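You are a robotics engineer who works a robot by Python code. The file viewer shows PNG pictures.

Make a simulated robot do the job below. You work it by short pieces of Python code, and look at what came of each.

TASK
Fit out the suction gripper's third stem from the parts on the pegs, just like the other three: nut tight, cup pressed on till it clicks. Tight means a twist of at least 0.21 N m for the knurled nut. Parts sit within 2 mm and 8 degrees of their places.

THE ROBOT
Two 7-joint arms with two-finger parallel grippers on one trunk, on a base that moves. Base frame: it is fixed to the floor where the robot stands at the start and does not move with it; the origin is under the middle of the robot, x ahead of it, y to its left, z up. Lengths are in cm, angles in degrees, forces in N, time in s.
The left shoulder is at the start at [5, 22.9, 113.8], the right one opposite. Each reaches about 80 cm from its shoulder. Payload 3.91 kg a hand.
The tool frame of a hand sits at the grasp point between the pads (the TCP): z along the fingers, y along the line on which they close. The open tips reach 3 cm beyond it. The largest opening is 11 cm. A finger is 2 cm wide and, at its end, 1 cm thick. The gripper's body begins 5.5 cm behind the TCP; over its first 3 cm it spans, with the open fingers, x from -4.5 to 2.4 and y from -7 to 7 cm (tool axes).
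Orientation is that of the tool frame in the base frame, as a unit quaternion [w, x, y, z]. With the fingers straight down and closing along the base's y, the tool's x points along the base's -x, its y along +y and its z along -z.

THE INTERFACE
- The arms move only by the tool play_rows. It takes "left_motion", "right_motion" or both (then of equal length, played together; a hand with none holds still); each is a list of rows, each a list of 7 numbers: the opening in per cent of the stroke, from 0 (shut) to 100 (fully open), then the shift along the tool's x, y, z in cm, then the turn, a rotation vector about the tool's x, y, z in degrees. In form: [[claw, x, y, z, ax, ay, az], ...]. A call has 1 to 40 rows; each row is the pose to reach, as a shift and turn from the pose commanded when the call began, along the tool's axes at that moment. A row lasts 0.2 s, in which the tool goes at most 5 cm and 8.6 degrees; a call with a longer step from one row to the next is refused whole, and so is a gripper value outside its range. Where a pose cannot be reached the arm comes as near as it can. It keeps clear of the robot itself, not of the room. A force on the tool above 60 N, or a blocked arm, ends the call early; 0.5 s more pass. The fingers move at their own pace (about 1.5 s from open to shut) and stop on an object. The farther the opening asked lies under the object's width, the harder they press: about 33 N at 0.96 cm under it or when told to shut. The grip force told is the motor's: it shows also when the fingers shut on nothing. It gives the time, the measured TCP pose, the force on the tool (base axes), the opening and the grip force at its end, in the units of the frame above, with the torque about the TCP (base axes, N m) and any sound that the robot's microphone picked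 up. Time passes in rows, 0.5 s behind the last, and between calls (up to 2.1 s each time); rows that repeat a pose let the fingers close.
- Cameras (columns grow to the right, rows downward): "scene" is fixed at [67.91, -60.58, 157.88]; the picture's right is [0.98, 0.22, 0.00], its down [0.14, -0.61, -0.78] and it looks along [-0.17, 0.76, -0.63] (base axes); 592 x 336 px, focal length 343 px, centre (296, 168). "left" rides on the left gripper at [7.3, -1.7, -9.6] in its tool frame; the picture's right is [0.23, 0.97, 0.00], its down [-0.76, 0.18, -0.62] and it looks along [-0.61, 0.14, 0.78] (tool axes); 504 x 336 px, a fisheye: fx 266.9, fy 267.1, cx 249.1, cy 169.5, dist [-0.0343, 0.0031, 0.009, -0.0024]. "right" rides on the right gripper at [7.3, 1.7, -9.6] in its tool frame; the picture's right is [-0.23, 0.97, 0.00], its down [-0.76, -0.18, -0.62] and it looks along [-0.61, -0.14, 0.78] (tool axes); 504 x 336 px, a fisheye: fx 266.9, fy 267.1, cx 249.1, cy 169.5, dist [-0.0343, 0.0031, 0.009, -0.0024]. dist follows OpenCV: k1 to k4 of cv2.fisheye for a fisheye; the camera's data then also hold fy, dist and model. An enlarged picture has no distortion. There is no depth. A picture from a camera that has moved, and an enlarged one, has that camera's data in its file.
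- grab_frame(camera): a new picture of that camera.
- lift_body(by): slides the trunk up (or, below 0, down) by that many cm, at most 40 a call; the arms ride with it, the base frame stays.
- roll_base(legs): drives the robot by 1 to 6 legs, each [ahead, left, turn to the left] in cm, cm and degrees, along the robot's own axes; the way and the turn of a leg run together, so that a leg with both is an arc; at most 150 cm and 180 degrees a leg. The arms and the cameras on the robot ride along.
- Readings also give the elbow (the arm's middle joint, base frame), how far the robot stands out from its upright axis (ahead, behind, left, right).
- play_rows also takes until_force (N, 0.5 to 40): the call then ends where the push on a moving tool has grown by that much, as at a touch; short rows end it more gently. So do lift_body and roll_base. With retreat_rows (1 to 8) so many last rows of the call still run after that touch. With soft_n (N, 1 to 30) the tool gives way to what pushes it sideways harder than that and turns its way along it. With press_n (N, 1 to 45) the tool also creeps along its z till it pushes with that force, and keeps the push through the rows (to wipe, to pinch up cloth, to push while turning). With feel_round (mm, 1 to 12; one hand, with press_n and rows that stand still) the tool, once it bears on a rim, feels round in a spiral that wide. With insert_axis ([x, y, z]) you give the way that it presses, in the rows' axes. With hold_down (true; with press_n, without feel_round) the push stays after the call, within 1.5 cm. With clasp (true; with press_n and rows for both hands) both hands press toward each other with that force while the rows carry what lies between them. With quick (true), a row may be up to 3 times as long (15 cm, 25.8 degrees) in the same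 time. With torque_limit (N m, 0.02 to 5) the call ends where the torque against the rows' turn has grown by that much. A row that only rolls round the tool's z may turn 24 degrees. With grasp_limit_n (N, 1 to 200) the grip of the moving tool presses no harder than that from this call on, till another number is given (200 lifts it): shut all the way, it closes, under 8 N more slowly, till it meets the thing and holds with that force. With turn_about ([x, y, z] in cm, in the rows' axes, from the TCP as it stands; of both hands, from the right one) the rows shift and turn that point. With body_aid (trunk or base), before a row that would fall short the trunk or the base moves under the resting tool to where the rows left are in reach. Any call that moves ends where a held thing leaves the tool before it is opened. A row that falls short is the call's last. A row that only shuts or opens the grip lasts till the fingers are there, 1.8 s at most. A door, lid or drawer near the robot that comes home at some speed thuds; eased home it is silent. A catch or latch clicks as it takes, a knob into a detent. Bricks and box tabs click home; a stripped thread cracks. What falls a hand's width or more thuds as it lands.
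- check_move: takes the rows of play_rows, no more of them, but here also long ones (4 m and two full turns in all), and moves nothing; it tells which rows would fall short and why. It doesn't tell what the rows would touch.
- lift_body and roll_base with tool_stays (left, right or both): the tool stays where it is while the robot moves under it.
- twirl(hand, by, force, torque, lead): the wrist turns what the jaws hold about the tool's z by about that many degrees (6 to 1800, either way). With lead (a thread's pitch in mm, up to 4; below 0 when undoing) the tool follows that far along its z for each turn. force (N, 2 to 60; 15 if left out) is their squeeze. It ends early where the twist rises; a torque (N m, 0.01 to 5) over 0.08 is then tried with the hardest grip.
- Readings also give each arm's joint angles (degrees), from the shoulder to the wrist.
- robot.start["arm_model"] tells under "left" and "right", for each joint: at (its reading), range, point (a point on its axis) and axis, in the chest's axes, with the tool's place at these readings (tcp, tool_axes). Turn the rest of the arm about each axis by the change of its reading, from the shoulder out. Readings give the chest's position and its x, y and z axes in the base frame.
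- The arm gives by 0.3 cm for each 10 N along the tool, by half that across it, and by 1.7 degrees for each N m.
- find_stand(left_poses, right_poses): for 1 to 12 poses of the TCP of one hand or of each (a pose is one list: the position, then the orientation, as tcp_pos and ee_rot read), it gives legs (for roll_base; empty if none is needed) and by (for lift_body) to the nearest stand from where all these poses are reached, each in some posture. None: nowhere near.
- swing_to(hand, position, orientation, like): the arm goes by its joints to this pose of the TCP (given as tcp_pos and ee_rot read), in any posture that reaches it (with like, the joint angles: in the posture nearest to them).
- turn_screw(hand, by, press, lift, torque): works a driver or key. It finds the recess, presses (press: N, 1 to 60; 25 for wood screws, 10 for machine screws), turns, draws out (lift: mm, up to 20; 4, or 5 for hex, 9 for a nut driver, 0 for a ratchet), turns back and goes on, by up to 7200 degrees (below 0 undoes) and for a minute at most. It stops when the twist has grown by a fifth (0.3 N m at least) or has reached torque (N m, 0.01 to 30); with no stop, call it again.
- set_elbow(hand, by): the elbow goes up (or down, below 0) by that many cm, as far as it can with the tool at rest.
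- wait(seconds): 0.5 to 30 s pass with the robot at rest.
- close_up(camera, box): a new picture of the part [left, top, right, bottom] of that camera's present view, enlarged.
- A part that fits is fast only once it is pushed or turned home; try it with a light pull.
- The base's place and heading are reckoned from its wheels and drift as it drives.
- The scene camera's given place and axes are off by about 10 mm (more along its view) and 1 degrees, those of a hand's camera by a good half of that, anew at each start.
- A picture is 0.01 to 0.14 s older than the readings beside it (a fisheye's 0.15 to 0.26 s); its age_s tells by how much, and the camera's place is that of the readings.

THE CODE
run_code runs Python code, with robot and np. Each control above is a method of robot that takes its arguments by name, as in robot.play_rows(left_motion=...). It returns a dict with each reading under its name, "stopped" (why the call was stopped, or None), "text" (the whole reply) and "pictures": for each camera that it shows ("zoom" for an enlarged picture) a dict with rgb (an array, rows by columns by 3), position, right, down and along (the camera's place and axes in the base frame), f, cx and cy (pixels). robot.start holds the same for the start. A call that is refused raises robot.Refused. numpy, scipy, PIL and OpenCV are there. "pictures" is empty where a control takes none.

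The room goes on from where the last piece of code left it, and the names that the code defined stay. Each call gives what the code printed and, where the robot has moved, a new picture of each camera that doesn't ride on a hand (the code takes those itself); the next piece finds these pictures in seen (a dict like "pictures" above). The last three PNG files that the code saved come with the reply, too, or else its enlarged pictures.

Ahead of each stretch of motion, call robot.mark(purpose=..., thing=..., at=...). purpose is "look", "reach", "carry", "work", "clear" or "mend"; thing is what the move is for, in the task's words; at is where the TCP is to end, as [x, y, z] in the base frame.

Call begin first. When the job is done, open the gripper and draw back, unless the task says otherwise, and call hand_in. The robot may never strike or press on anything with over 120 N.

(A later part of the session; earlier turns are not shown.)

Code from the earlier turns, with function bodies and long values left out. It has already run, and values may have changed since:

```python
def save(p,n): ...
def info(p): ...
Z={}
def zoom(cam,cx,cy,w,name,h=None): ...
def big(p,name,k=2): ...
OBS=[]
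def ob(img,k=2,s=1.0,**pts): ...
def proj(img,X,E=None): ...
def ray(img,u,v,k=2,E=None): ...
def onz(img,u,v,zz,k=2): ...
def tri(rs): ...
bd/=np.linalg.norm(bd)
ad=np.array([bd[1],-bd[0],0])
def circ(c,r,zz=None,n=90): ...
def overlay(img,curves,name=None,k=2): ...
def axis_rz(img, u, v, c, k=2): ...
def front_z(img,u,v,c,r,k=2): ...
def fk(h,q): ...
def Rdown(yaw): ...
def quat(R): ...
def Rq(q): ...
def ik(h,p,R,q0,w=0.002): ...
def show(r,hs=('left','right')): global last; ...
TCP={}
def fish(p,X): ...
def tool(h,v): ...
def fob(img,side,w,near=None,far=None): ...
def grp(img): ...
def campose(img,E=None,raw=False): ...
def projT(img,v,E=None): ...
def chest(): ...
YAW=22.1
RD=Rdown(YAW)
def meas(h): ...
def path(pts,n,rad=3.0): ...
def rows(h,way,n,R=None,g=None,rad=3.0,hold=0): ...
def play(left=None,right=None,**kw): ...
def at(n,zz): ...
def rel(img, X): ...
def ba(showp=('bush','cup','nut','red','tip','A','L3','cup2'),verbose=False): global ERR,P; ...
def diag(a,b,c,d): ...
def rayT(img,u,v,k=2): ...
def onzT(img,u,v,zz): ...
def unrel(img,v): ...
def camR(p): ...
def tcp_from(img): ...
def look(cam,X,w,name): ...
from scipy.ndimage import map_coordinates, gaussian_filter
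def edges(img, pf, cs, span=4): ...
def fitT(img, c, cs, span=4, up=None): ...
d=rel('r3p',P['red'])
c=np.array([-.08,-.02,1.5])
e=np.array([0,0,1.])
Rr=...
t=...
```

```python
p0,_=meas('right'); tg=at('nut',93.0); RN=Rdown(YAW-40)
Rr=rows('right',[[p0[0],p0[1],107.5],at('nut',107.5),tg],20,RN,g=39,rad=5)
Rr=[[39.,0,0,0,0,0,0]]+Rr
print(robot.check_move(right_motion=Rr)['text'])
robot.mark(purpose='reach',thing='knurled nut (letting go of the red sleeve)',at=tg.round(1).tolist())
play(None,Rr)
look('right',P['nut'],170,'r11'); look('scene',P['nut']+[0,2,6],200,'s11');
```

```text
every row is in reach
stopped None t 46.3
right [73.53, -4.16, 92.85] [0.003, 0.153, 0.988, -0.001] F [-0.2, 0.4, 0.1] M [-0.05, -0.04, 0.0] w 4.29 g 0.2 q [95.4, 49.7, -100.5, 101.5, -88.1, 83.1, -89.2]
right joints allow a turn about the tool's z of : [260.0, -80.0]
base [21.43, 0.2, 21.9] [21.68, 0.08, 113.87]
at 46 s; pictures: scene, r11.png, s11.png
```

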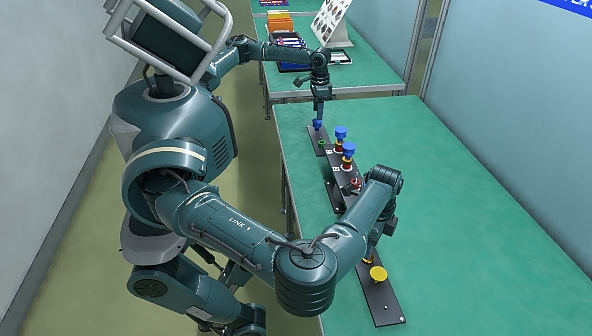

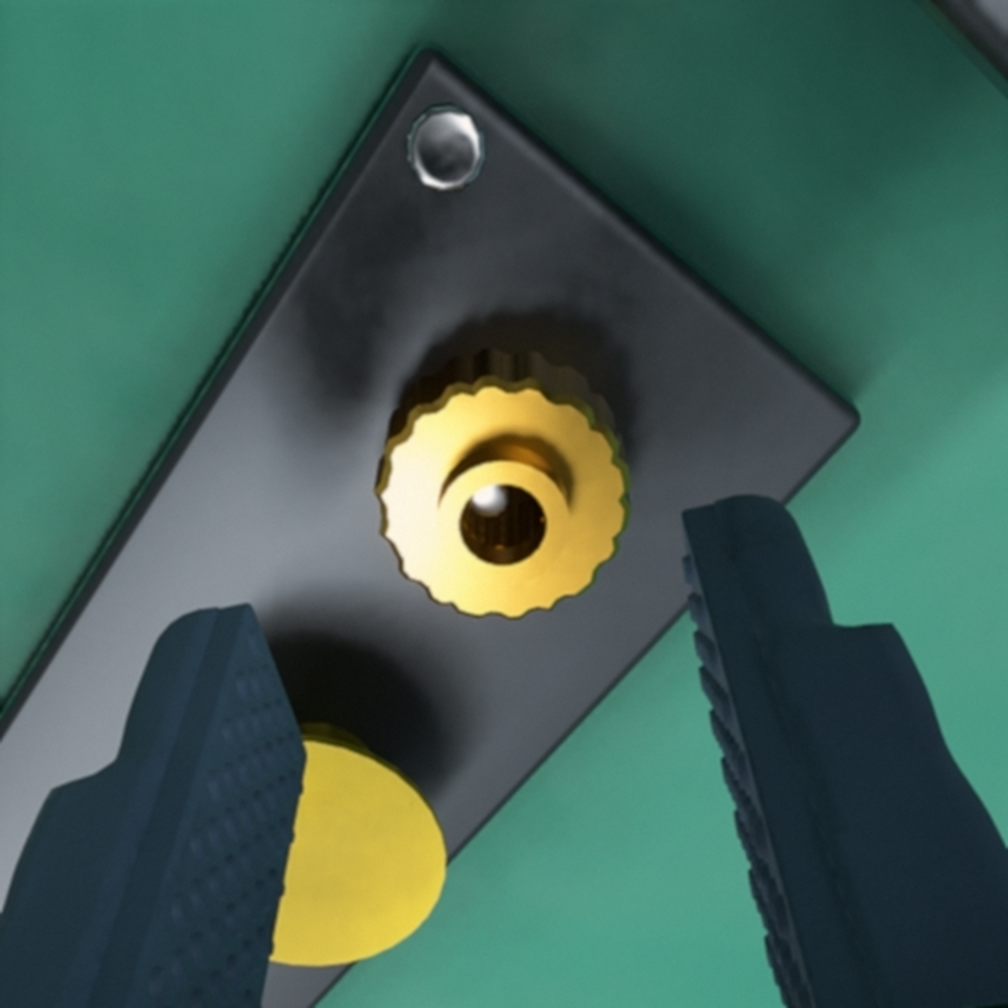

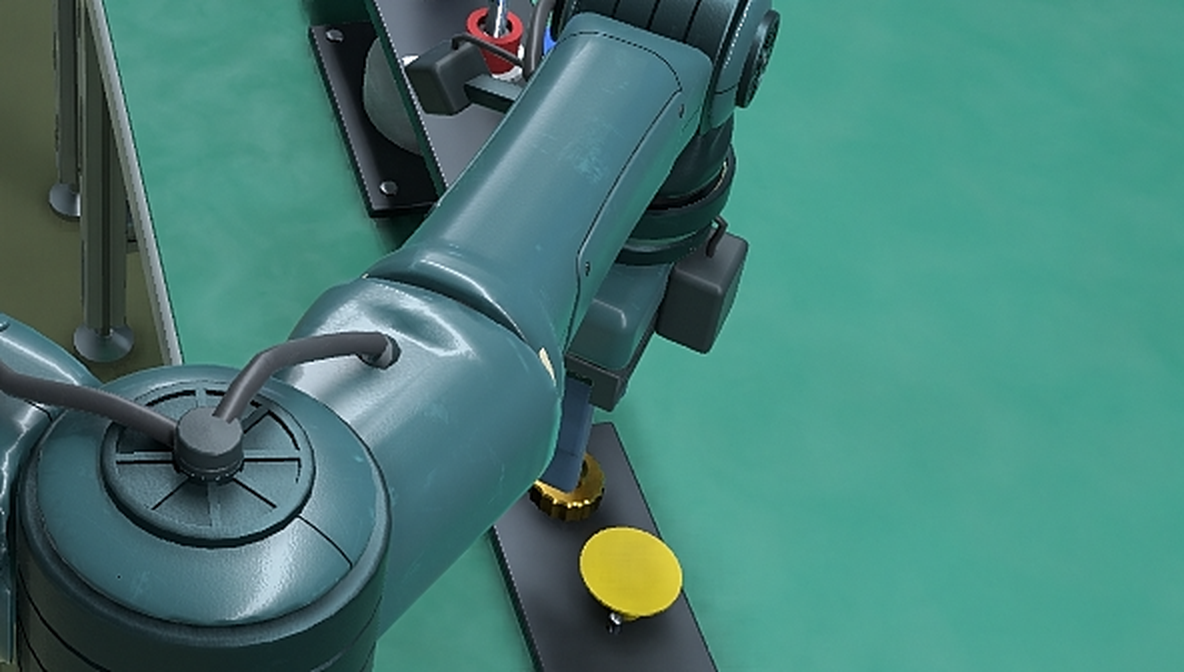

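```python
ob('r11',nut=(503,523),C=(446,148)); fob('r11',-1,4.29,(249,602),(306,757)); fob('r11',1,4.29,(681,511))
ba(showp=('tip','nut'))
d=rel('r11',P['nut']); print(d,rel('r11',P['yel']),rel('r11',P['cup4']))
fitT('r11',d,[(0,.52,0,360),(0,.8,-70,90)],3)
```

```text
rms 0.75 fing 3.5
left[44.16, 48.6, 105.1] [-0.09  0.01  0.01 -0.01  0.03  0.02] 
right[67.15, -0.3, 102.59] [ 0.02 -0.14  0.04 -0.04 -0.01 -0.  ] 
tip [67.89 14.98 97.91] [0.02 0.02 0.06]
nut [73.65 -4.08 87.44] [0.03 0.02 0.06]
big ('z2', 'cup', 232.0, 53.0, 1.0) [-2.8 -1. ]
[0.07186396 0.26374966 5.66566443] [-4.04192391 -3.51610626  5.28122566] [ 5.48164655  9.77875137 -7.65088771]
r11 z 5.67 xy r [0.045 0.255 0.511] n 120 mad 0.003
r11 z 5.67 xy r [0.057 0.251 0.8  ] n 54 mad 0.004
at 46 s; pictures: none, as the robot has not moved
```

```python
p0,R0=meas('right'); tg=p0+R0@np.array([0.05,0.255,5.66-1.55])
robot.mark(purpose='reach',thing='knurled nut',at=tg.round(1).tolist())
Rr=rows('right',[tg],6); Rr+=[[0.]+Rr[-1][1:]]*2
play(None,Rr,grasp_limit_n=25)
look('right',tool('right',[0,0,2.5]),130,'r12');
```

```text
stopped None t 48.9
right [73.69, -3.94, 88.87] [0.002, 0.154, 0.988, -0.003] F [0.2, -2.0, 1.2] M [-0.1, -0.01, -0.01] w 3.06 g 22.6 q [90.9, 48.5, -102.0, 100.1, -91.7, 79.0, -88.8]
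left_mean force : [-0.17, -0.29, -0.16]
right_mean force : [0.03, -2.35, 0.27]
right joints allow a turn about the tool's z of : [260.0, -80.0]
base [21.43, 0.19, 21.9] [21.67, 0.06, 113.87]
at 49 s; pictures: scene, r12.png
```

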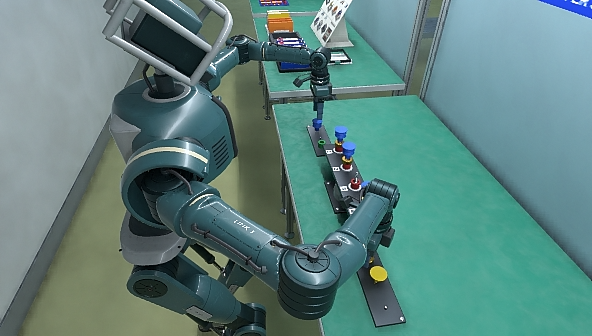

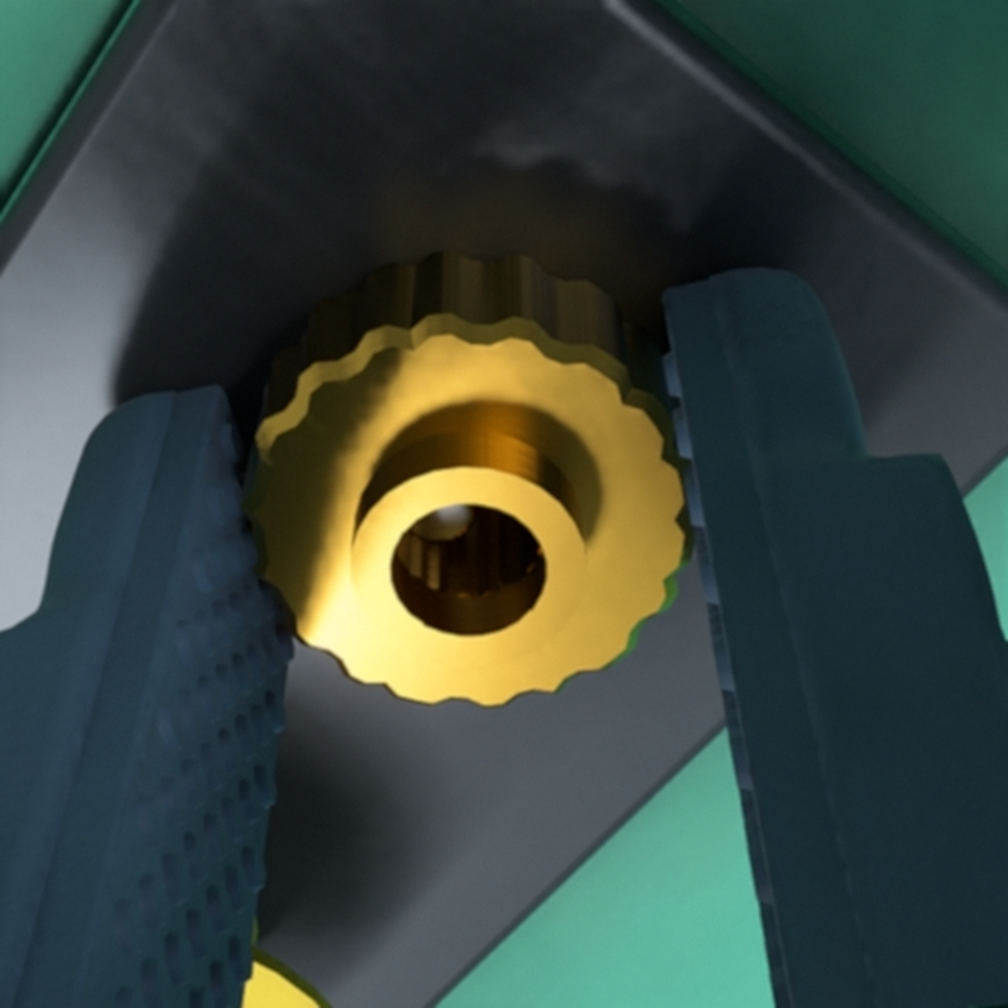

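```python
p0,_=meas('right'); tg=at('tip',102.0)
Rr=rows('right',[[p0[0],p0[1],107.5],at('tip',107.5),tg],19,RD,rad=5)
print(robot.check_move(right_motion=Rr)['text'])
robot.mark(purpose='carry',thing='knurled nut to the third stem',at=tg.round(1).tolist())
play(None,Rr)
look('right',tool('right',[0,0,5.5]),140,'r13a'); look('right',P['L3'],300,'r13b');
```

```text
every row is in reach
stopped None t 53.0
right [68.03, 14.86, 102.15] [-0.001, -0.193, 0.981, 0.001] F [0.3, -0.6, -1.1] M [0.02, 0.01, 0.03] w 3.06 g 22.6 q [101.7, 17.1, -93.6, 83.2, -78.7, 91.1, -114.5]
right joints allow a turn about the tool's z of : [310.0, -50.0]
base [21.43, 0.2, 21.9] [21.6, 0.22, 114.01]
at 53 s; pictures: scene, r13a.png, r13b.png
```

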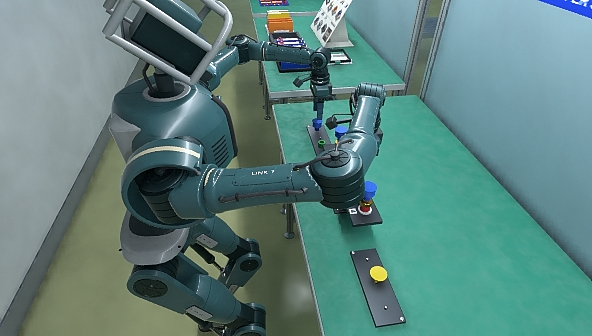

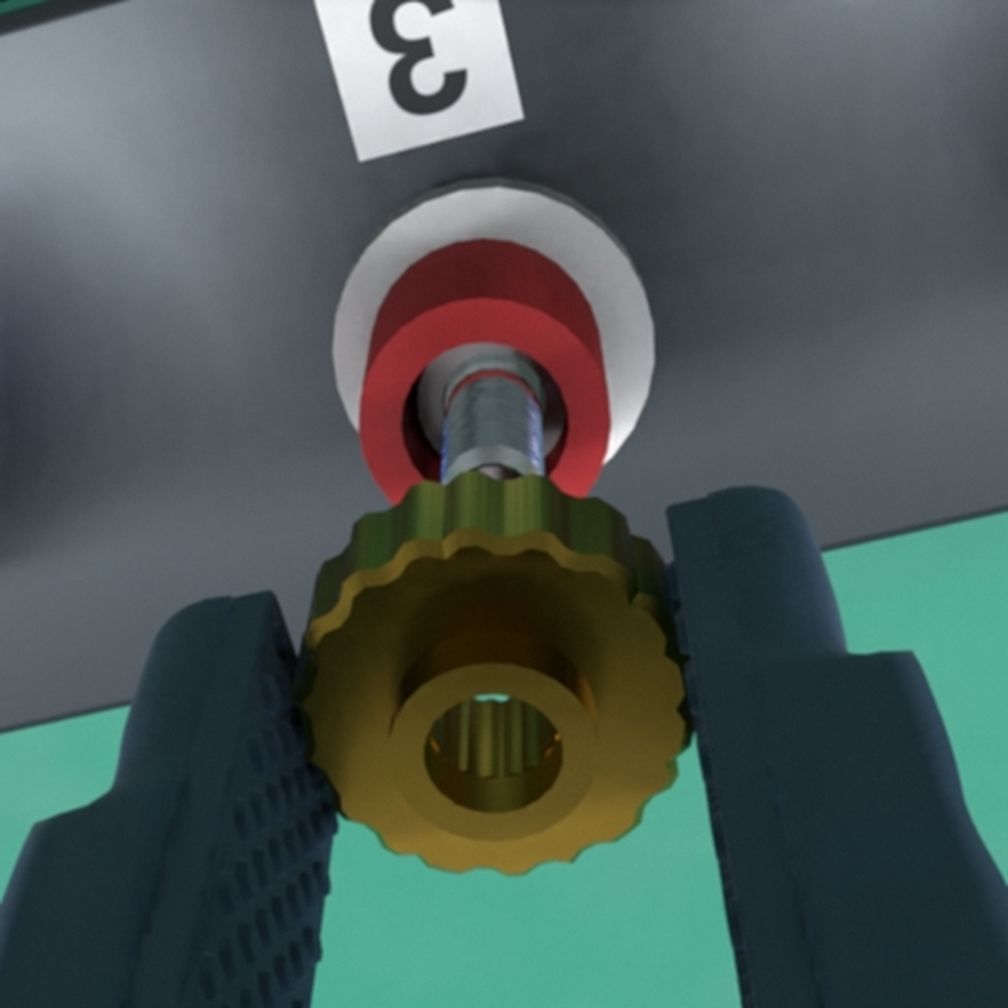

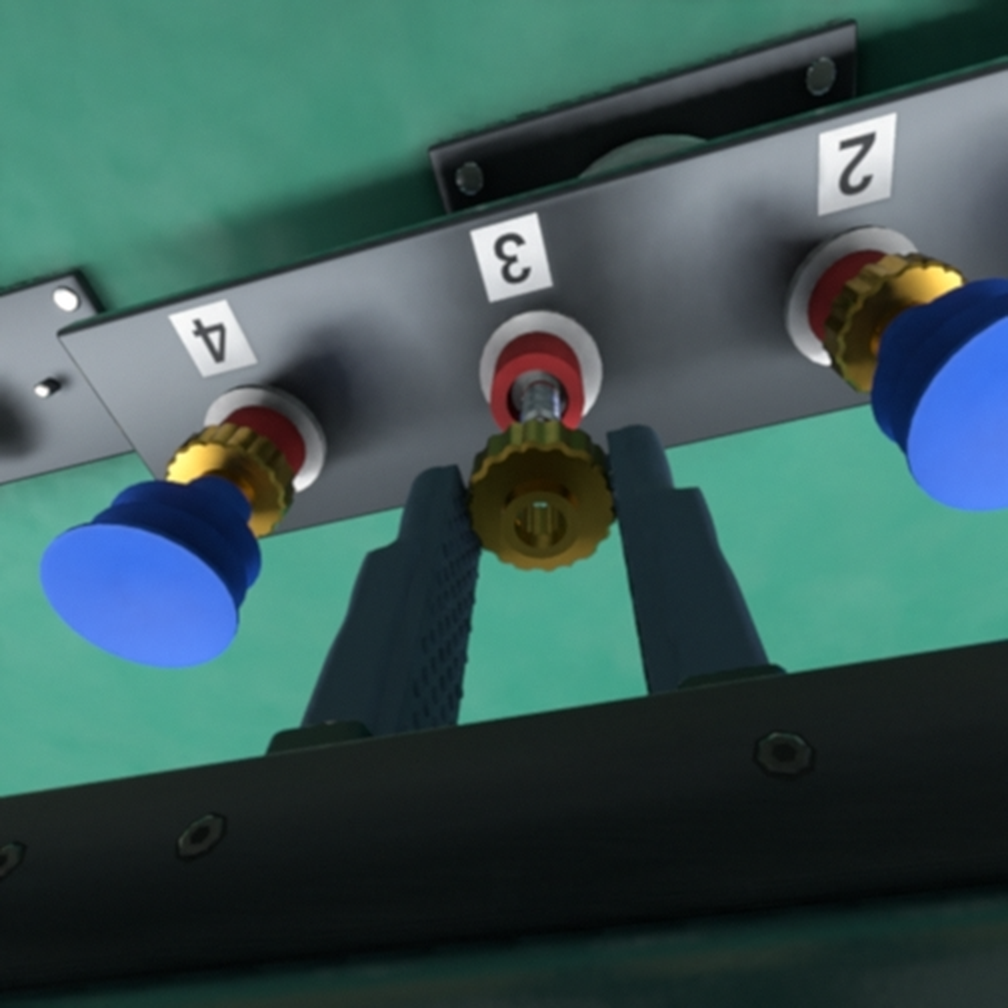

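```python
ob('r13b',L4=diag((168,315),(225,300),(258,363),(203,378)),L3=diag((470,230),(537,213),(553,285),(489,302)),L2=diag((819,133),(897,113),(891,196),(818,215)),b1=(821,76),b2=(469,178),C=(65,299))
ob('r13a',L3c=(524,118),L3d=(360,162))
ba(showp=('tip',))
for zz in (1.4,1.5,1.6):
    c=onzT('r13a',493,752,zz); fitT('r13a',c,[(0,.51,0,360)],3)
c=onzT('r12',469,569,1.5); fitT('r12',c,[(0,.51,0,360)],3)
print(rel('r13a',P['tip']),rel('r13a',at('tip',96.25)),rel('r13a',at('tip',92.72)))
t=rel('r13a',at('tip',92.72)); fitT('r13a',t,[(0,1.82,-90,120),(-2,1.305,-110,130)],5)
print(TCP['r13a'][1][:,2],meas('right')[1][:,2])
```

```text
rms 0.79 fing 3.4
right[67.15, -0.3, 102.59] [ 0.04 -0.15  0.03 -0.05 -0.01 -0.  ] 
right[60.74, 13.76, 111.65] [-0.01  0.1   0.09  0.05  0.03 -0.19] 
tip [67.89 14.97 97.91] [0.02 0.02 0.06]
r13a z 1.4 xy r [0.005 0.007 0.523] n 116 mad 0.002
r13a z 1.5 xy r [-0.056 -0.008  0.527] n 103 mad 0.002
r13a z 1.6 xy r [-0.118 -0.023  0.531] n 91 mad 0.002
r12 z 1.5 xy r [-0.053 -0.012  0.521] n 120 mad 0.002
[0.20336191 0.03661917 4.25401786] [0.20371905 0.03278836 5.91477093] [0.20447816 0.02464585 9.44476145]
r13a z 9.44 xy r [0.217 0.038 1.81 ] n 70 mad 0.003
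r13a z 7.44 xy r [ 0.231 -0.048  1.297] n 77 mad 0.003
[-1.81615657e-04  1.38561973e-03 -9.99999024e-01] [-0.00234891  0.00157661 -0.999996  ]
at 53 s; pictures: none, as the robot has not moved
```

```python
robot.mark(purpose='carry',thing='knurled nut onto the thread of the third stem',at=at('tip',99.2).round(1).tolist())
zs=np.r_[0.15,0.4,0.7,np.arange(1.0,2.3,0.3),np.arange(2.4,4.45,0.15)]
Rr=[[0,0.235*min(1,(i+1)/2),0.035*min(1,(i+1)/2),float(zz),0,0,0] for i,zz in enumerate(zs)]
r=play(None,Rr,until_force=5)
look('right',tool('right',[0,0,3.5]),150,'r14a');
```

```text
stopped stopped in row 19 (right hand): the force on the tool changed by as much as was asked; the commanded pose now lies on the row's line, as far along as the tool got t 57.3
right [67.8, 15.02, 98.58] [0.003, -0.192, 0.981, 0.002] F [3.6, 1.6, 1.3] M [-0.02, -0.04, 0.02] w 3.04 g 21.8 q [98.7, 17.6, -95.3, 85.4, -81.8, 87.6, -112.9]
right joints allow a turn about the tool's z of : [290.0, -60.0]
stopped in row 19 (right hand) : the force on the tool changed by as much as was asked; the commanded pose now lies on the row's line, as far along as the tool got
base [21.78, 0.18, 21.6] [21.62, 0.24, 114.01]
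at 57 s; pictures: scene, r14a.png
```

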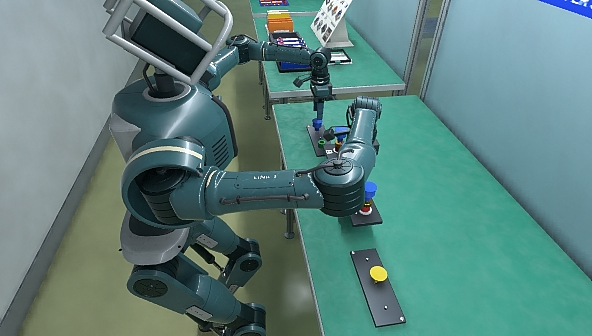

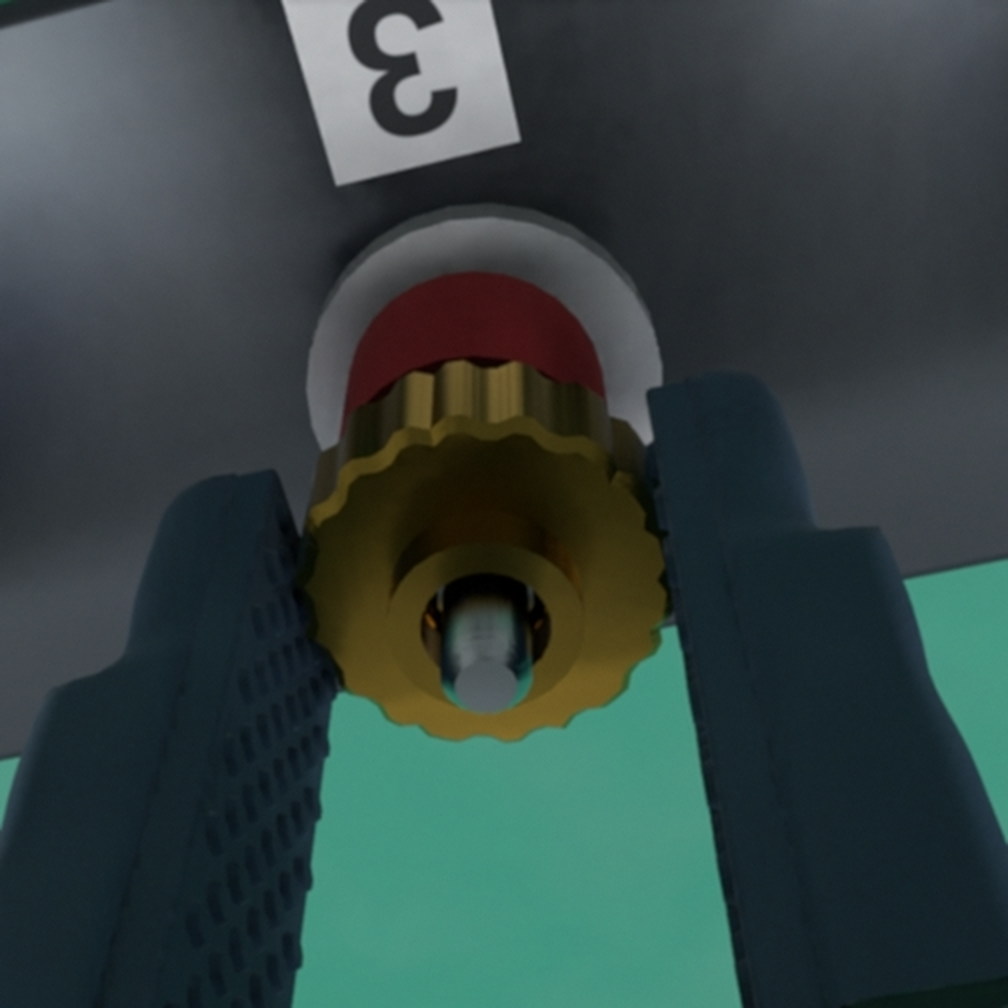

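```python
ob('r14a',L3c=(521,141),L3d=(336,186),tip=(485,685)); ba(showp=('tip',))
c=onzT('r14a',486,629,1.45); fitT('r14a',c,[(0,.52,-100,120)],4)
print(rel('r14a',P['tip']),rel('r14a',at('tip',94.72))); print(last['text'])
```

```text
rms 0.78 fing 3.4
right[60.74, 13.76, 111.65] [-0.02  0.11  0.09  0.05  0.03 -0.19] 
right[60.38, 13.78, 108.08] [ 0.03 -0.02 -0.   -0.02 -0.01  0.  ] 
tip [67.89 14.97 97.91] [0.02 0.02 0.06]
r14a z 1.45 xy r [-0.076  0.007  0.522] n 69 mad 0.003
[-0.05637028  0.01044174  0.63707617] [-3.56704783e-02  1.19608691e-03  3.82972700e+00]
clock: 57.3
left_tcp_pos: [50.06, 52.9, 95.45]
left_ee_rot: [0.0, -0.191, 0.982, 0.002]
left_ft_force: [-0.4, -0.8, -0.1]
left_moment: [-0.02, -0.01, 0.02]
left_gripper_width: 5.71
left_grip_force: 0.1
left_joint angles: [90.1, 67.7, -89.2, 95.8, 89.9, -90.9, 28.3]
left_elbow: [20.22, 54.2, 114.02]
right_tcp_pos: [67.8, 15.02, 98.58]
right_ee_rot: [0.003, -0.192, 0.981, 0.002]
right_ft_force: [3.6, 1.6, 1.3]
right_moment: [-0.02, -0.04, 0.02]
right_gripper_width: 3.04
right_grip_force: 21.8
right_joint angles: [98.7, 17.6, -95.3, 85.4, -81.8, 87.6, -112.9]
right_elbow: [65.01, -15.05, 118.48]
right joints allow a turn about the tool's z of: [290.0, -60.0]
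trunk travel left (down, up): [-36.0, 14.3]
robot x, y, heading: [21.78, 0.18, 21.6]
stands out: [52.9, 29.5, 56.8, 36.5]
chest position: [21.62, 0.24, 114.01]
chest axes: [[0.9284, 0.3716, -0.0003], [-0.3716, 0.9284, 0.0], [0.0003, 0.0002, 1.0]]
stopped in row 19 (right hand): the force on the tool changed by as much as was asked; the commanded pose now lies on the row's line, as far along as the tool got
at 57 s; pictures: none, as the robot has not moved
```

```python
robot.mark(purpose='work',thing='knurled nut: start it on the thread',at=at('tip',98.45).round(1).tolist())
Rr=[[0,-0.09,0,0,0,0,float(a)] for a in [8,24,46,68,90,112,134,156,172,180]]
r=play(None,Rr,press_n=4,torque_limit=0.15); print(r['text'][-400:])
look('right',tool('right',[0,0,3.5]),150,'r15a'); print(TCP['r15a'][0])
```

```text
stopped None t 59.8
right [68.01, 15.16, 98.54] [-0.002, 0.981, 0.192, 0.005] F [1.8, 2.9, 2.6] M [-0.1, -0.22, 0.02] w 3.04 g 21.4 q [103.1, 16.9, -101.6, 85.2, -77.2, 83.0, 66.1]
right joints allow a turn about the tool's z of : [110.0, -240.0]
base [21.77, 0.19, 21.6] [21.59, 0.25, 114.0]
les: [103.1, 16.9, -101.6, 85.2, -77.2, 83.0, 66.1]
right_elbow: [64.82, -14.66, 120.53]
right joints allow a turn about the tool's z of: [110.0, -240.0]
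trunk travel left (down, up): [-36.0, 14.3]
robot x, y, heading: [21.77, 0.19, 21.6]
stands out: [58.5, 29.5, 56.8, 36.4]
chest position: [21.59, 0.25, 114.0]
chest axes: [[0.9284, 0.3716, -0.0001], [-0.3716, 0.9284, -0.0003], [0.0, 0.0003, 1.0]]
[67.97378289 14.87738164 98.5450996 ]
at 60 s; pictures: scene, r15a.png
```

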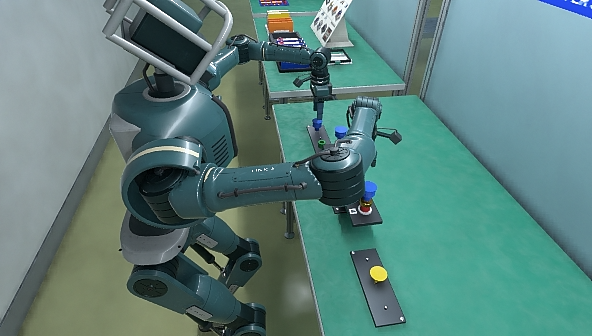

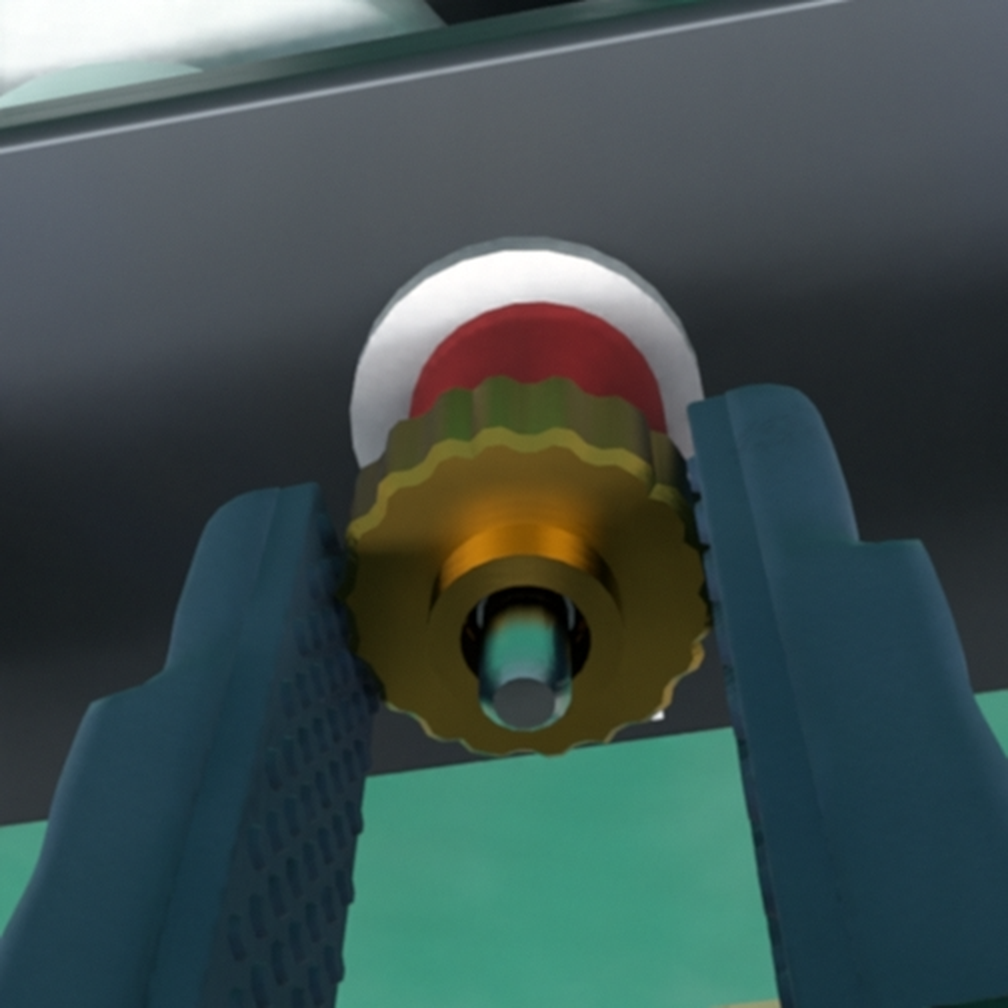

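```python
robot.mark(purpose='work',thing='knurled nut: run it down and tighten',at=at('tip',97.9).round(1).tolist())
r=robot.twirl(hand='right',by=1800,force=15,torque=0.3,lead=1.5); show(r,['right'])
look('right',tool('right',[0,0,3.5]),150,'r16a'); print(TCP['r16a'][0])
```

```text
stopped the twist at the wrist rose to the torque asked for t 121.6
right [67.91, 14.88, 97.98] [-0.002, 0.809, 0.588, 0.003] F [0.3, -0.7, -0.2] M [0.01, 0.0, -0.01] w 4.72 g 0.1 q [89.7, 17.4, -84.2, 85.1, -90.9, 95.3, 17.4]
left_mean force : [-0.15, 0.09, -0.15]
right_mean force : [-0.2, 0.03, -0.14]
fingers rolled : 1270.0
strokes : 11
base [21.77, 0.19, 21.6] [21.59, 0.23, 114.01]
[67.79908804 14.9842265  97.97641773]
at 122 s; pictures: scene, r16a.png
```

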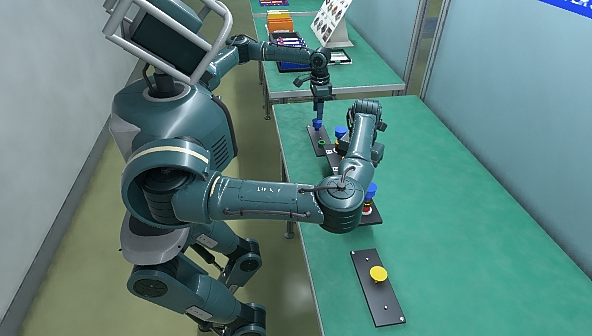

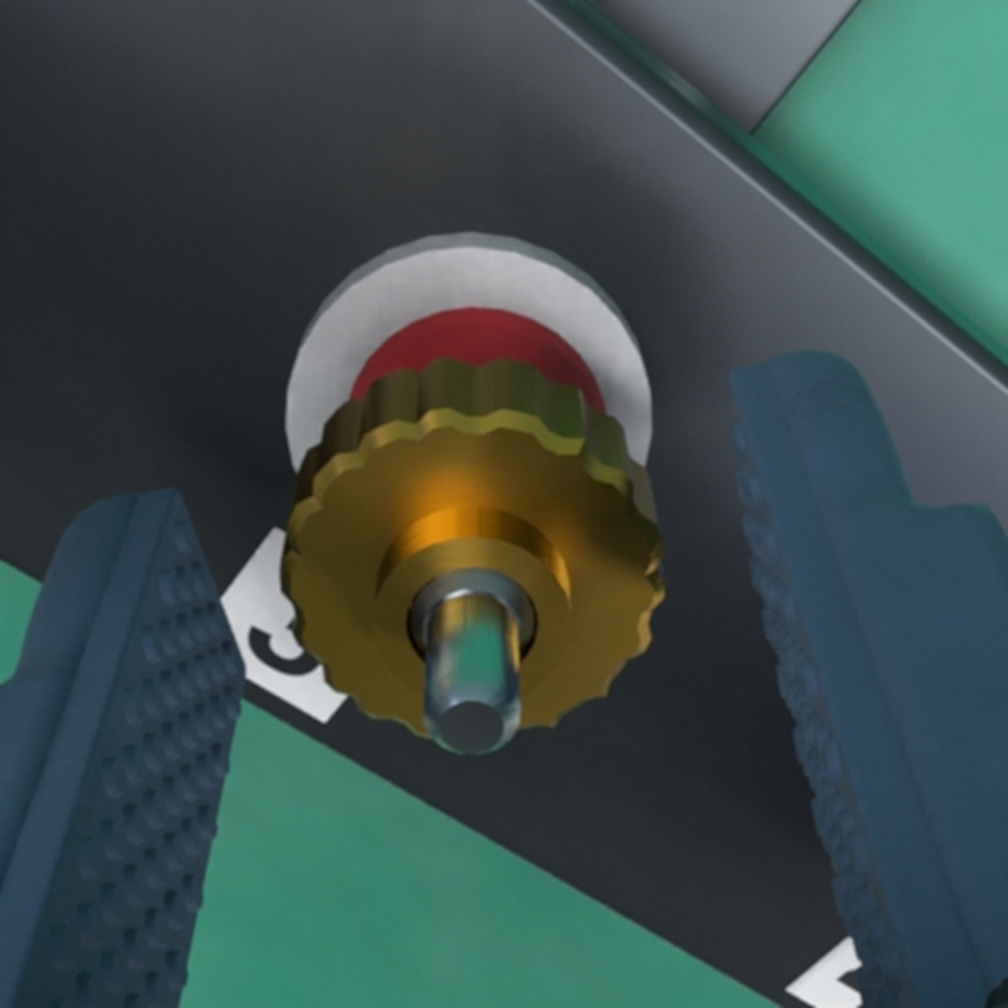

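```python
ob('r16a',L3d=(276,527),tip=(471,727)); ob('r16a',s=2,fl=(469,409)); ob('r13a',s=2,fl=(494,345)); ob('r9a',s=2,fl=(474,373)); ob('s8',s=2,fl=(574,447))
ba(showp=('tip','fl'))
t=P['tip']
for zz in (96.3,96.4,96.5):
    c=rel('r16a',at('tip',zz)); print(zz,c.round(3)); fitT('r16a',c,[(0,.52,-110,130),(0,.8,-50,70)],3)
overlay('r16a',[circ(t,.52,96.42),circ(t,.8,96.42),circ(t,1.55,94.72),circ(t,1.81,92.72),circ(t,.25)])
look('right',at('cup4',96),130,'r16b'); c=P['cup4']
overlay('r16b',[circ(c,.8,96.42),circ(c,1.55,94.72),circ(c,1.55,95.85),circ(c,1.81,92.72),circ(c,2)])
print(r['text'][-330:])
```

```text
rms 6.33 fing 6.9
right[60.38, 13.78, 108.08] [ 0.01 -0.03  0.5   0.19  0.14 -0.11] 
right[71.66, 21.3, 107.59] [-0.4  -1.18 -1.81 -1.58 -1.17  1.08] 
tip [68.12 14.93 98.  ] [0.02 0.02 0.06]
fl [68.03 14.76 93.23] [0.02 0.02 0.06]
big ('s12', 'A', 76.5, 25.5, 1.0) [2.4 3. ]
big ('s12', 'tip', 369.0, 305.0, 1.0) [4.4 0.3]
big ('z2', 'cup', 232.0, 53.0, 1.0) [-1.9 -3.9]
big ('s34', 'tip', 266.0, 51.5, 1.0) [ 5.3 -0.3]
big ('s34', 'L3', 187.5, 147.5, 1.0) [-2.9  0.6]
big ('s34', 'L4', 242.0, 283.5, 1.0) [-3.3  0.3]
big ('s34', 'L2', 140.0, 29.0, 1.0) [-3.5 -0.5]
big ('z1', 'D', 374.5, 277.5, 1.0) [ 0.4 -2.9]
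big ('r_plate', 'B', 95.5, 347.0, 1.0) [-4.4 -0.7]
big ('r_plate', 'cup', 334.0, 249.5, 1.0) [-4.3  0.7]
big ('l_bar', 'cup1', 375.0, 347.5, 1.0) [ 0.7 -2.9]
big ('l_bar', 'tip', 80.0, 352.0, 1.0) [-9.8  5.8]
big ('l_bar', 'L2', 231.5, 232.5, 1.0) [2.8 0.2]
big ('r_nut', 'C', 271.5, 201.0, 1.0) [ 3.  -1.9]
big ('l1p', 'A', 463.5, 256.5, 1.0) [3.4 0.4]
big ('l1b', 'C', 203.0, 357.0, 1.0) [0.3 2.8]
big ('l1b', 'b2', 306.0, 379.0, 1.0) [-3.5  1. ]
big ('r1b', 'b1', 404.0, 160.5, 1.0) [ 4.2 -2.7]
big ('r1b', 'L2', 404.5, 234.5, 1.0) [ 3.2 -2.1]
big ('r1b', 'tip', 269.0, 361.0, 1.0) [-5.6  7.3]
big ('r1p', 'A', 370.0, 202.0, 1.0) [-4.6 -2.1]
big ('r1n', 'C', 450.0, 167.5, 1.0) [3.  0.7]
big ('r1n', 'D', 158.0, 334.5, 1.0) [-3.1 -0.4]
big ('l5b', 'L4', np.float64(66.8137128072445), np.float64(91.66558861578267), 1.0) [-2.9  1.4]
big ('l5a', 'L3d', 223.0, 71.5, 1.0) [ 4.7 -0.6]
big ('l6a', 'L3d', 213.0, 69.5, 1.0) [10.3  0.3]
big ('l6a', 'tip', 234.5, 377.5, 1.0) [-8.4  0.4]
big ('s6', 'L3d', 218.5, 262.0, 1.0) [-3.5  5.7]
big ('l7a', 'L3d', 197.0, 109.5, 1.0) [10.9 -0.1]
big ('l7a', 'tip', 219.5, 472.5, 1.0) [-8.5  0.6]
big ('r9b', 'L4', np.float64(109.52851182197496), np.float64(174.65020862308762), 1.0) [0.2 2.9]
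big ('r9b', 'L2', np.float64(429.63050170563275), np.float64(90.78417505616108), 1.0) [-3.   1.4]
big ('r9b', 'C', 35.5, 153.5, 1.0) [-7.6 -0.3]
big ('r9a', 'L3c', 252.5, 74.5, 1.0) [ 4.4 -0.9]
big ('r9a', 'L3d', 170.0, 95.5, 1.0) [11.1 -5.8]
big ('r10a', 'L3c', 265.0, 110.0, 1.0) [-3.2  2.2]
big ('r10a', 'L3d', 159.5, 135.5, 1.0) [ 9.  -6.4]
big ('r10a', 'tip', 244.5, 443.5, 1.0) [-4.2  3.8]
big ('l8p', 'cup', 235.5, 287.5, 3) [0.7 3.5]
big ('r13b', 'L2', np.float64(428.1296566837107), np.float64(82.8009495982469), 1.0) [-2.   2.9]
big ('r13b', 'C', 32.5, 149.5, 1.0) [-8.5 -2.8]
big ('r13a', 'L3c', 262.0, 59.0, 1.0) [5.7 0.4]
big ('r13a', 'L3d', 180.0, 81.0, 1.0) [10.1 -6.3]
big ('r14a', 'L3c', 260.5, 70.5, 1.0) [-2.8  0.3]
big ('r14a', 'L3d', 168.0, 93.0, 1.0) [ 8.  -6.3]
big ('r14a', 'tip', 242.5, 342.5, 1.0) [-4.2  5.5]
big ('r16a', 'L3d', 138.0, 263.5, 1.0) [66.5 23.4]
big ('r16a', 'tip', 235.5, 363.5, 1.0) [-28.3  -9.7]
big ('r16a', 'fl', 234.5, 204.5, 2) [-36.4 -14.6]
big ('r13a', 'fl', 247.0, 172.5, 2) [-23.4  13.5]
big ('r9a', 'fl', 237.0, 186.5, 2) [-23.3  13.3]
big ('s8', 'fl', 287.0, 223.5, 2) [ 0.5 -2.7]
96.3 [ 1.499 -0.028 -0.038]
r16a z -0.04 xy r [ 1.486 -0.028  0.519] n 57 mad 0.013
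r16a z -0.04 xy r [ 1.479 -0.033  0.8  ] n 32 mad 0.012
96.4 [ 1.497 -0.025 -0.138]
r16a z -0.14 xy r [ 1.489 -0.028  0.519] n 60 mad 0.018
r16a z -0.14 xy r [ 1.488 -0.005  0.8  ] n 33 mad 0.014
96.5 [ 1.496 -0.022 -0.238]
r16a z -0.24 xy r [ 1.506 -0.023  0.513] n 59 mad 0.016
r16a z -0.24 xy r [ 1.485 -0.027  0.8  ] n 34 mad 0.017
unk travel left (down, up): [-36.0, 14.3]
robot x, y, heading: [21.77, 0.19, 21.6]
stands out: [57.0, 29.5, 56.8, 36.4]
chest position: [21.59, 0.23, 114.01]
chest axes: [[0.9284, 0.3716, 0.0], [-0.3716, 0.9284, 0.0], [0.0, 0.0, 1.0]]
fingers rolled: 1270.0
strokes: 11
stopped: the twist at the wrist rose to the torque asked for
at 122 s; pictures: r16a_o.png, r16b.png, r16b_o.png
```

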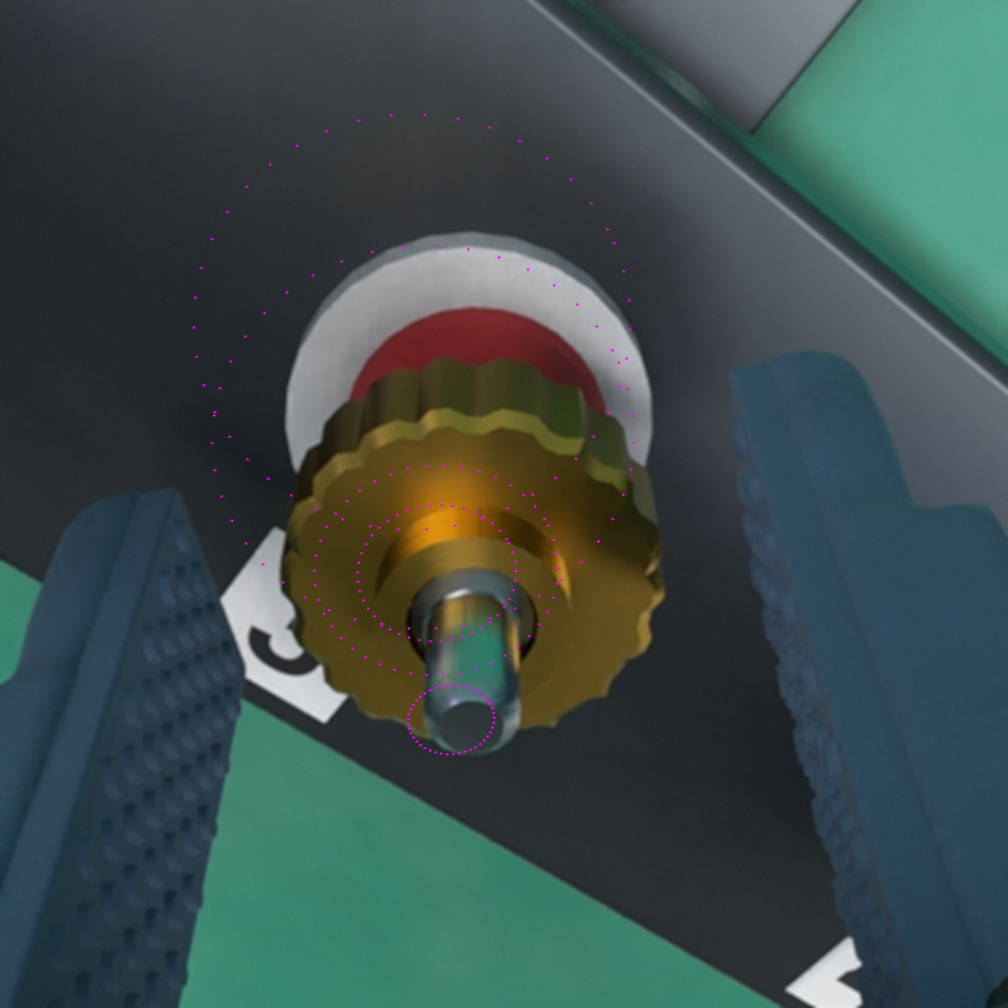

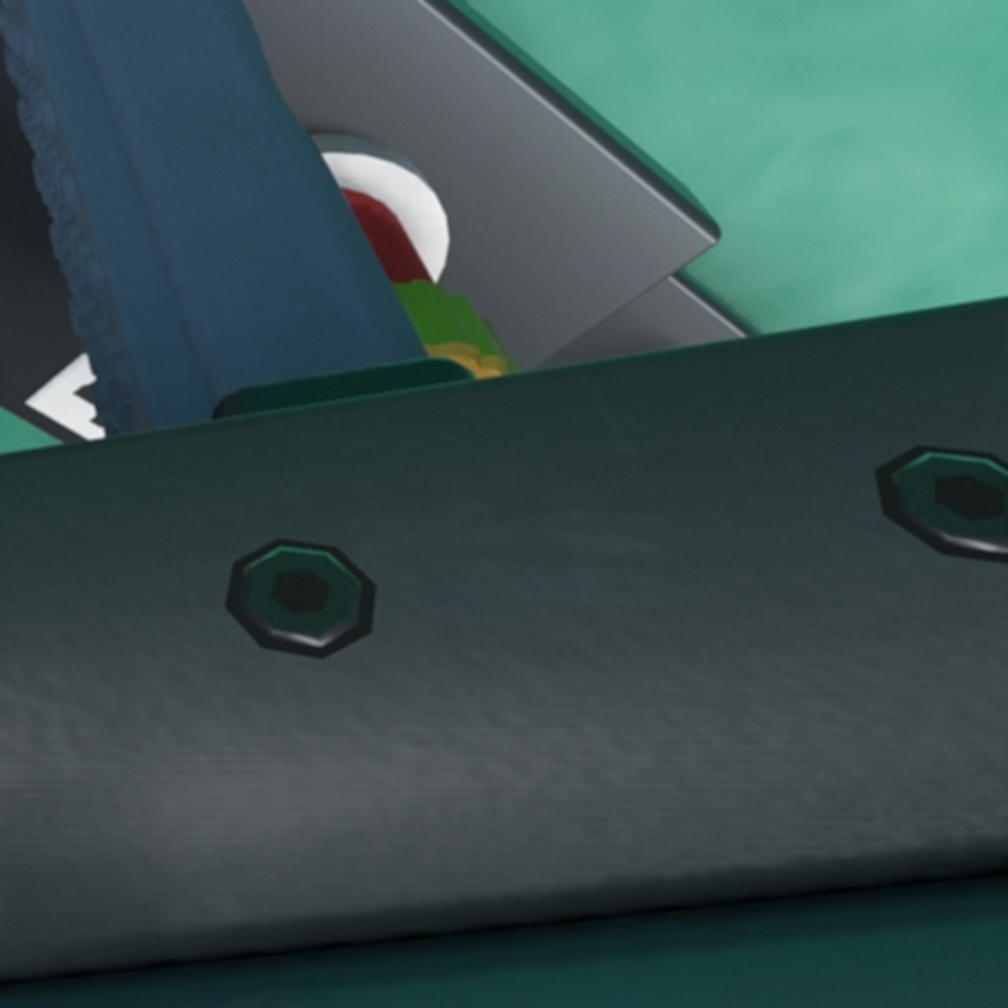

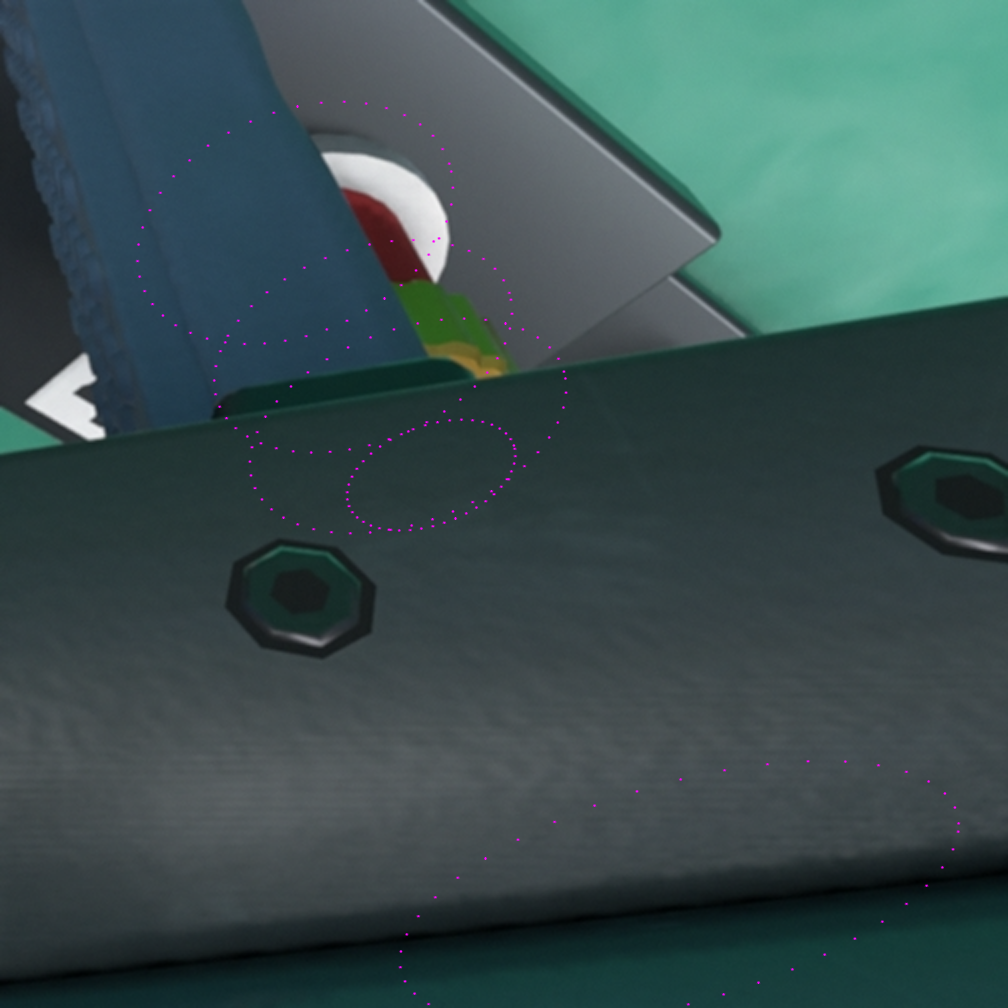

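```python
OBS[:]=[o for o in OBS if not(o[0]=='r16a' and o[1]=='L3d')]; ob('r16a',L3c=(276,527))
ba(showp=('tip','fl','cup'))
t=P['tip']
for zz in (96.3,96.4,96.5):
    c=rel('r16a',at('tip',zz)); print(zz,c.round(3)); fitT('r16a',c,[(0,.52,-110,130),(0,.8,-50,70)],3)
overlay('r16a',[circ(t,.52,96.42),circ(t,.8,96.42),circ(t,1.55,94.72),circ(t,1.81,92.72),circ(t,.25)])
look('left',at('tip',95),60,'l16')
c=P['cup2']; overlay('s5',[circ(c,.8,96.42),circ(c,1.55,94.72),circ(c,1.55,95.85),circ(c,1.81,92.72),circ(c,2)])
```

```text
rms 0.95 fing 3.4
right[60.38, 13.78, 108.08] [ 0.04 -0.02 -0.01 -0.02 -0.01  0.  ] 
right[71.66, 21.3, 107.59] [ 0.04 -0.04 -0.05  0.01  0.   -0.01] 
tip [67.86 14.97 97.94] [0.02 0.02 0.06]
fl [67.82 15.02 92.59] [0.02 0.02 0.06]
cup [49.98 52.96 89.9 ] [0.03 0.03 0.06]
big ('l_bar', 'tip', 80.0, 352.0, 1.0) [-3.1  1.8]
big ('r13b', 'C', 32.5, 149.5, 1.0) [-0.6 -2.9]
big ('r16a', 'fl', 234.5, 204.5, 2) [-1.2  3.6]
big ('r13a', 'fl', 247.0, 172.5, 2) [2.4 3. ]
big ('s8', 'fl', 287.0, 223.5, 2) [-2.4  5.8]
96.3 [0.015 0.013 1.622]
r16a z 1.62 xy r [-0.019  0.004  0.529] n 47 mad 0.011
r16a z 1.62 xy r [0.009 0.01  0.8  ] n 32 mad 0.021
96.4 [0.016 0.013 1.522]
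r16a z 1.52 xy r [-0.052 -0.002  0.533] n 52 mad 0.001
r16a z 1.52 xy r [0.005 0.055 0.8  ] n 8 mad 0.003
96.5 [0.016 0.013 1.422]
r16a z 1.42 xy r [0.001 0.012 0.527] n 80 mad 0.003
r16a z 1.42 xy r [0.003 0.012 0.8  ] n 38 mad 0.004
at 122 s; pictures: r16a_o.png, l16.png, s5_o.png
```

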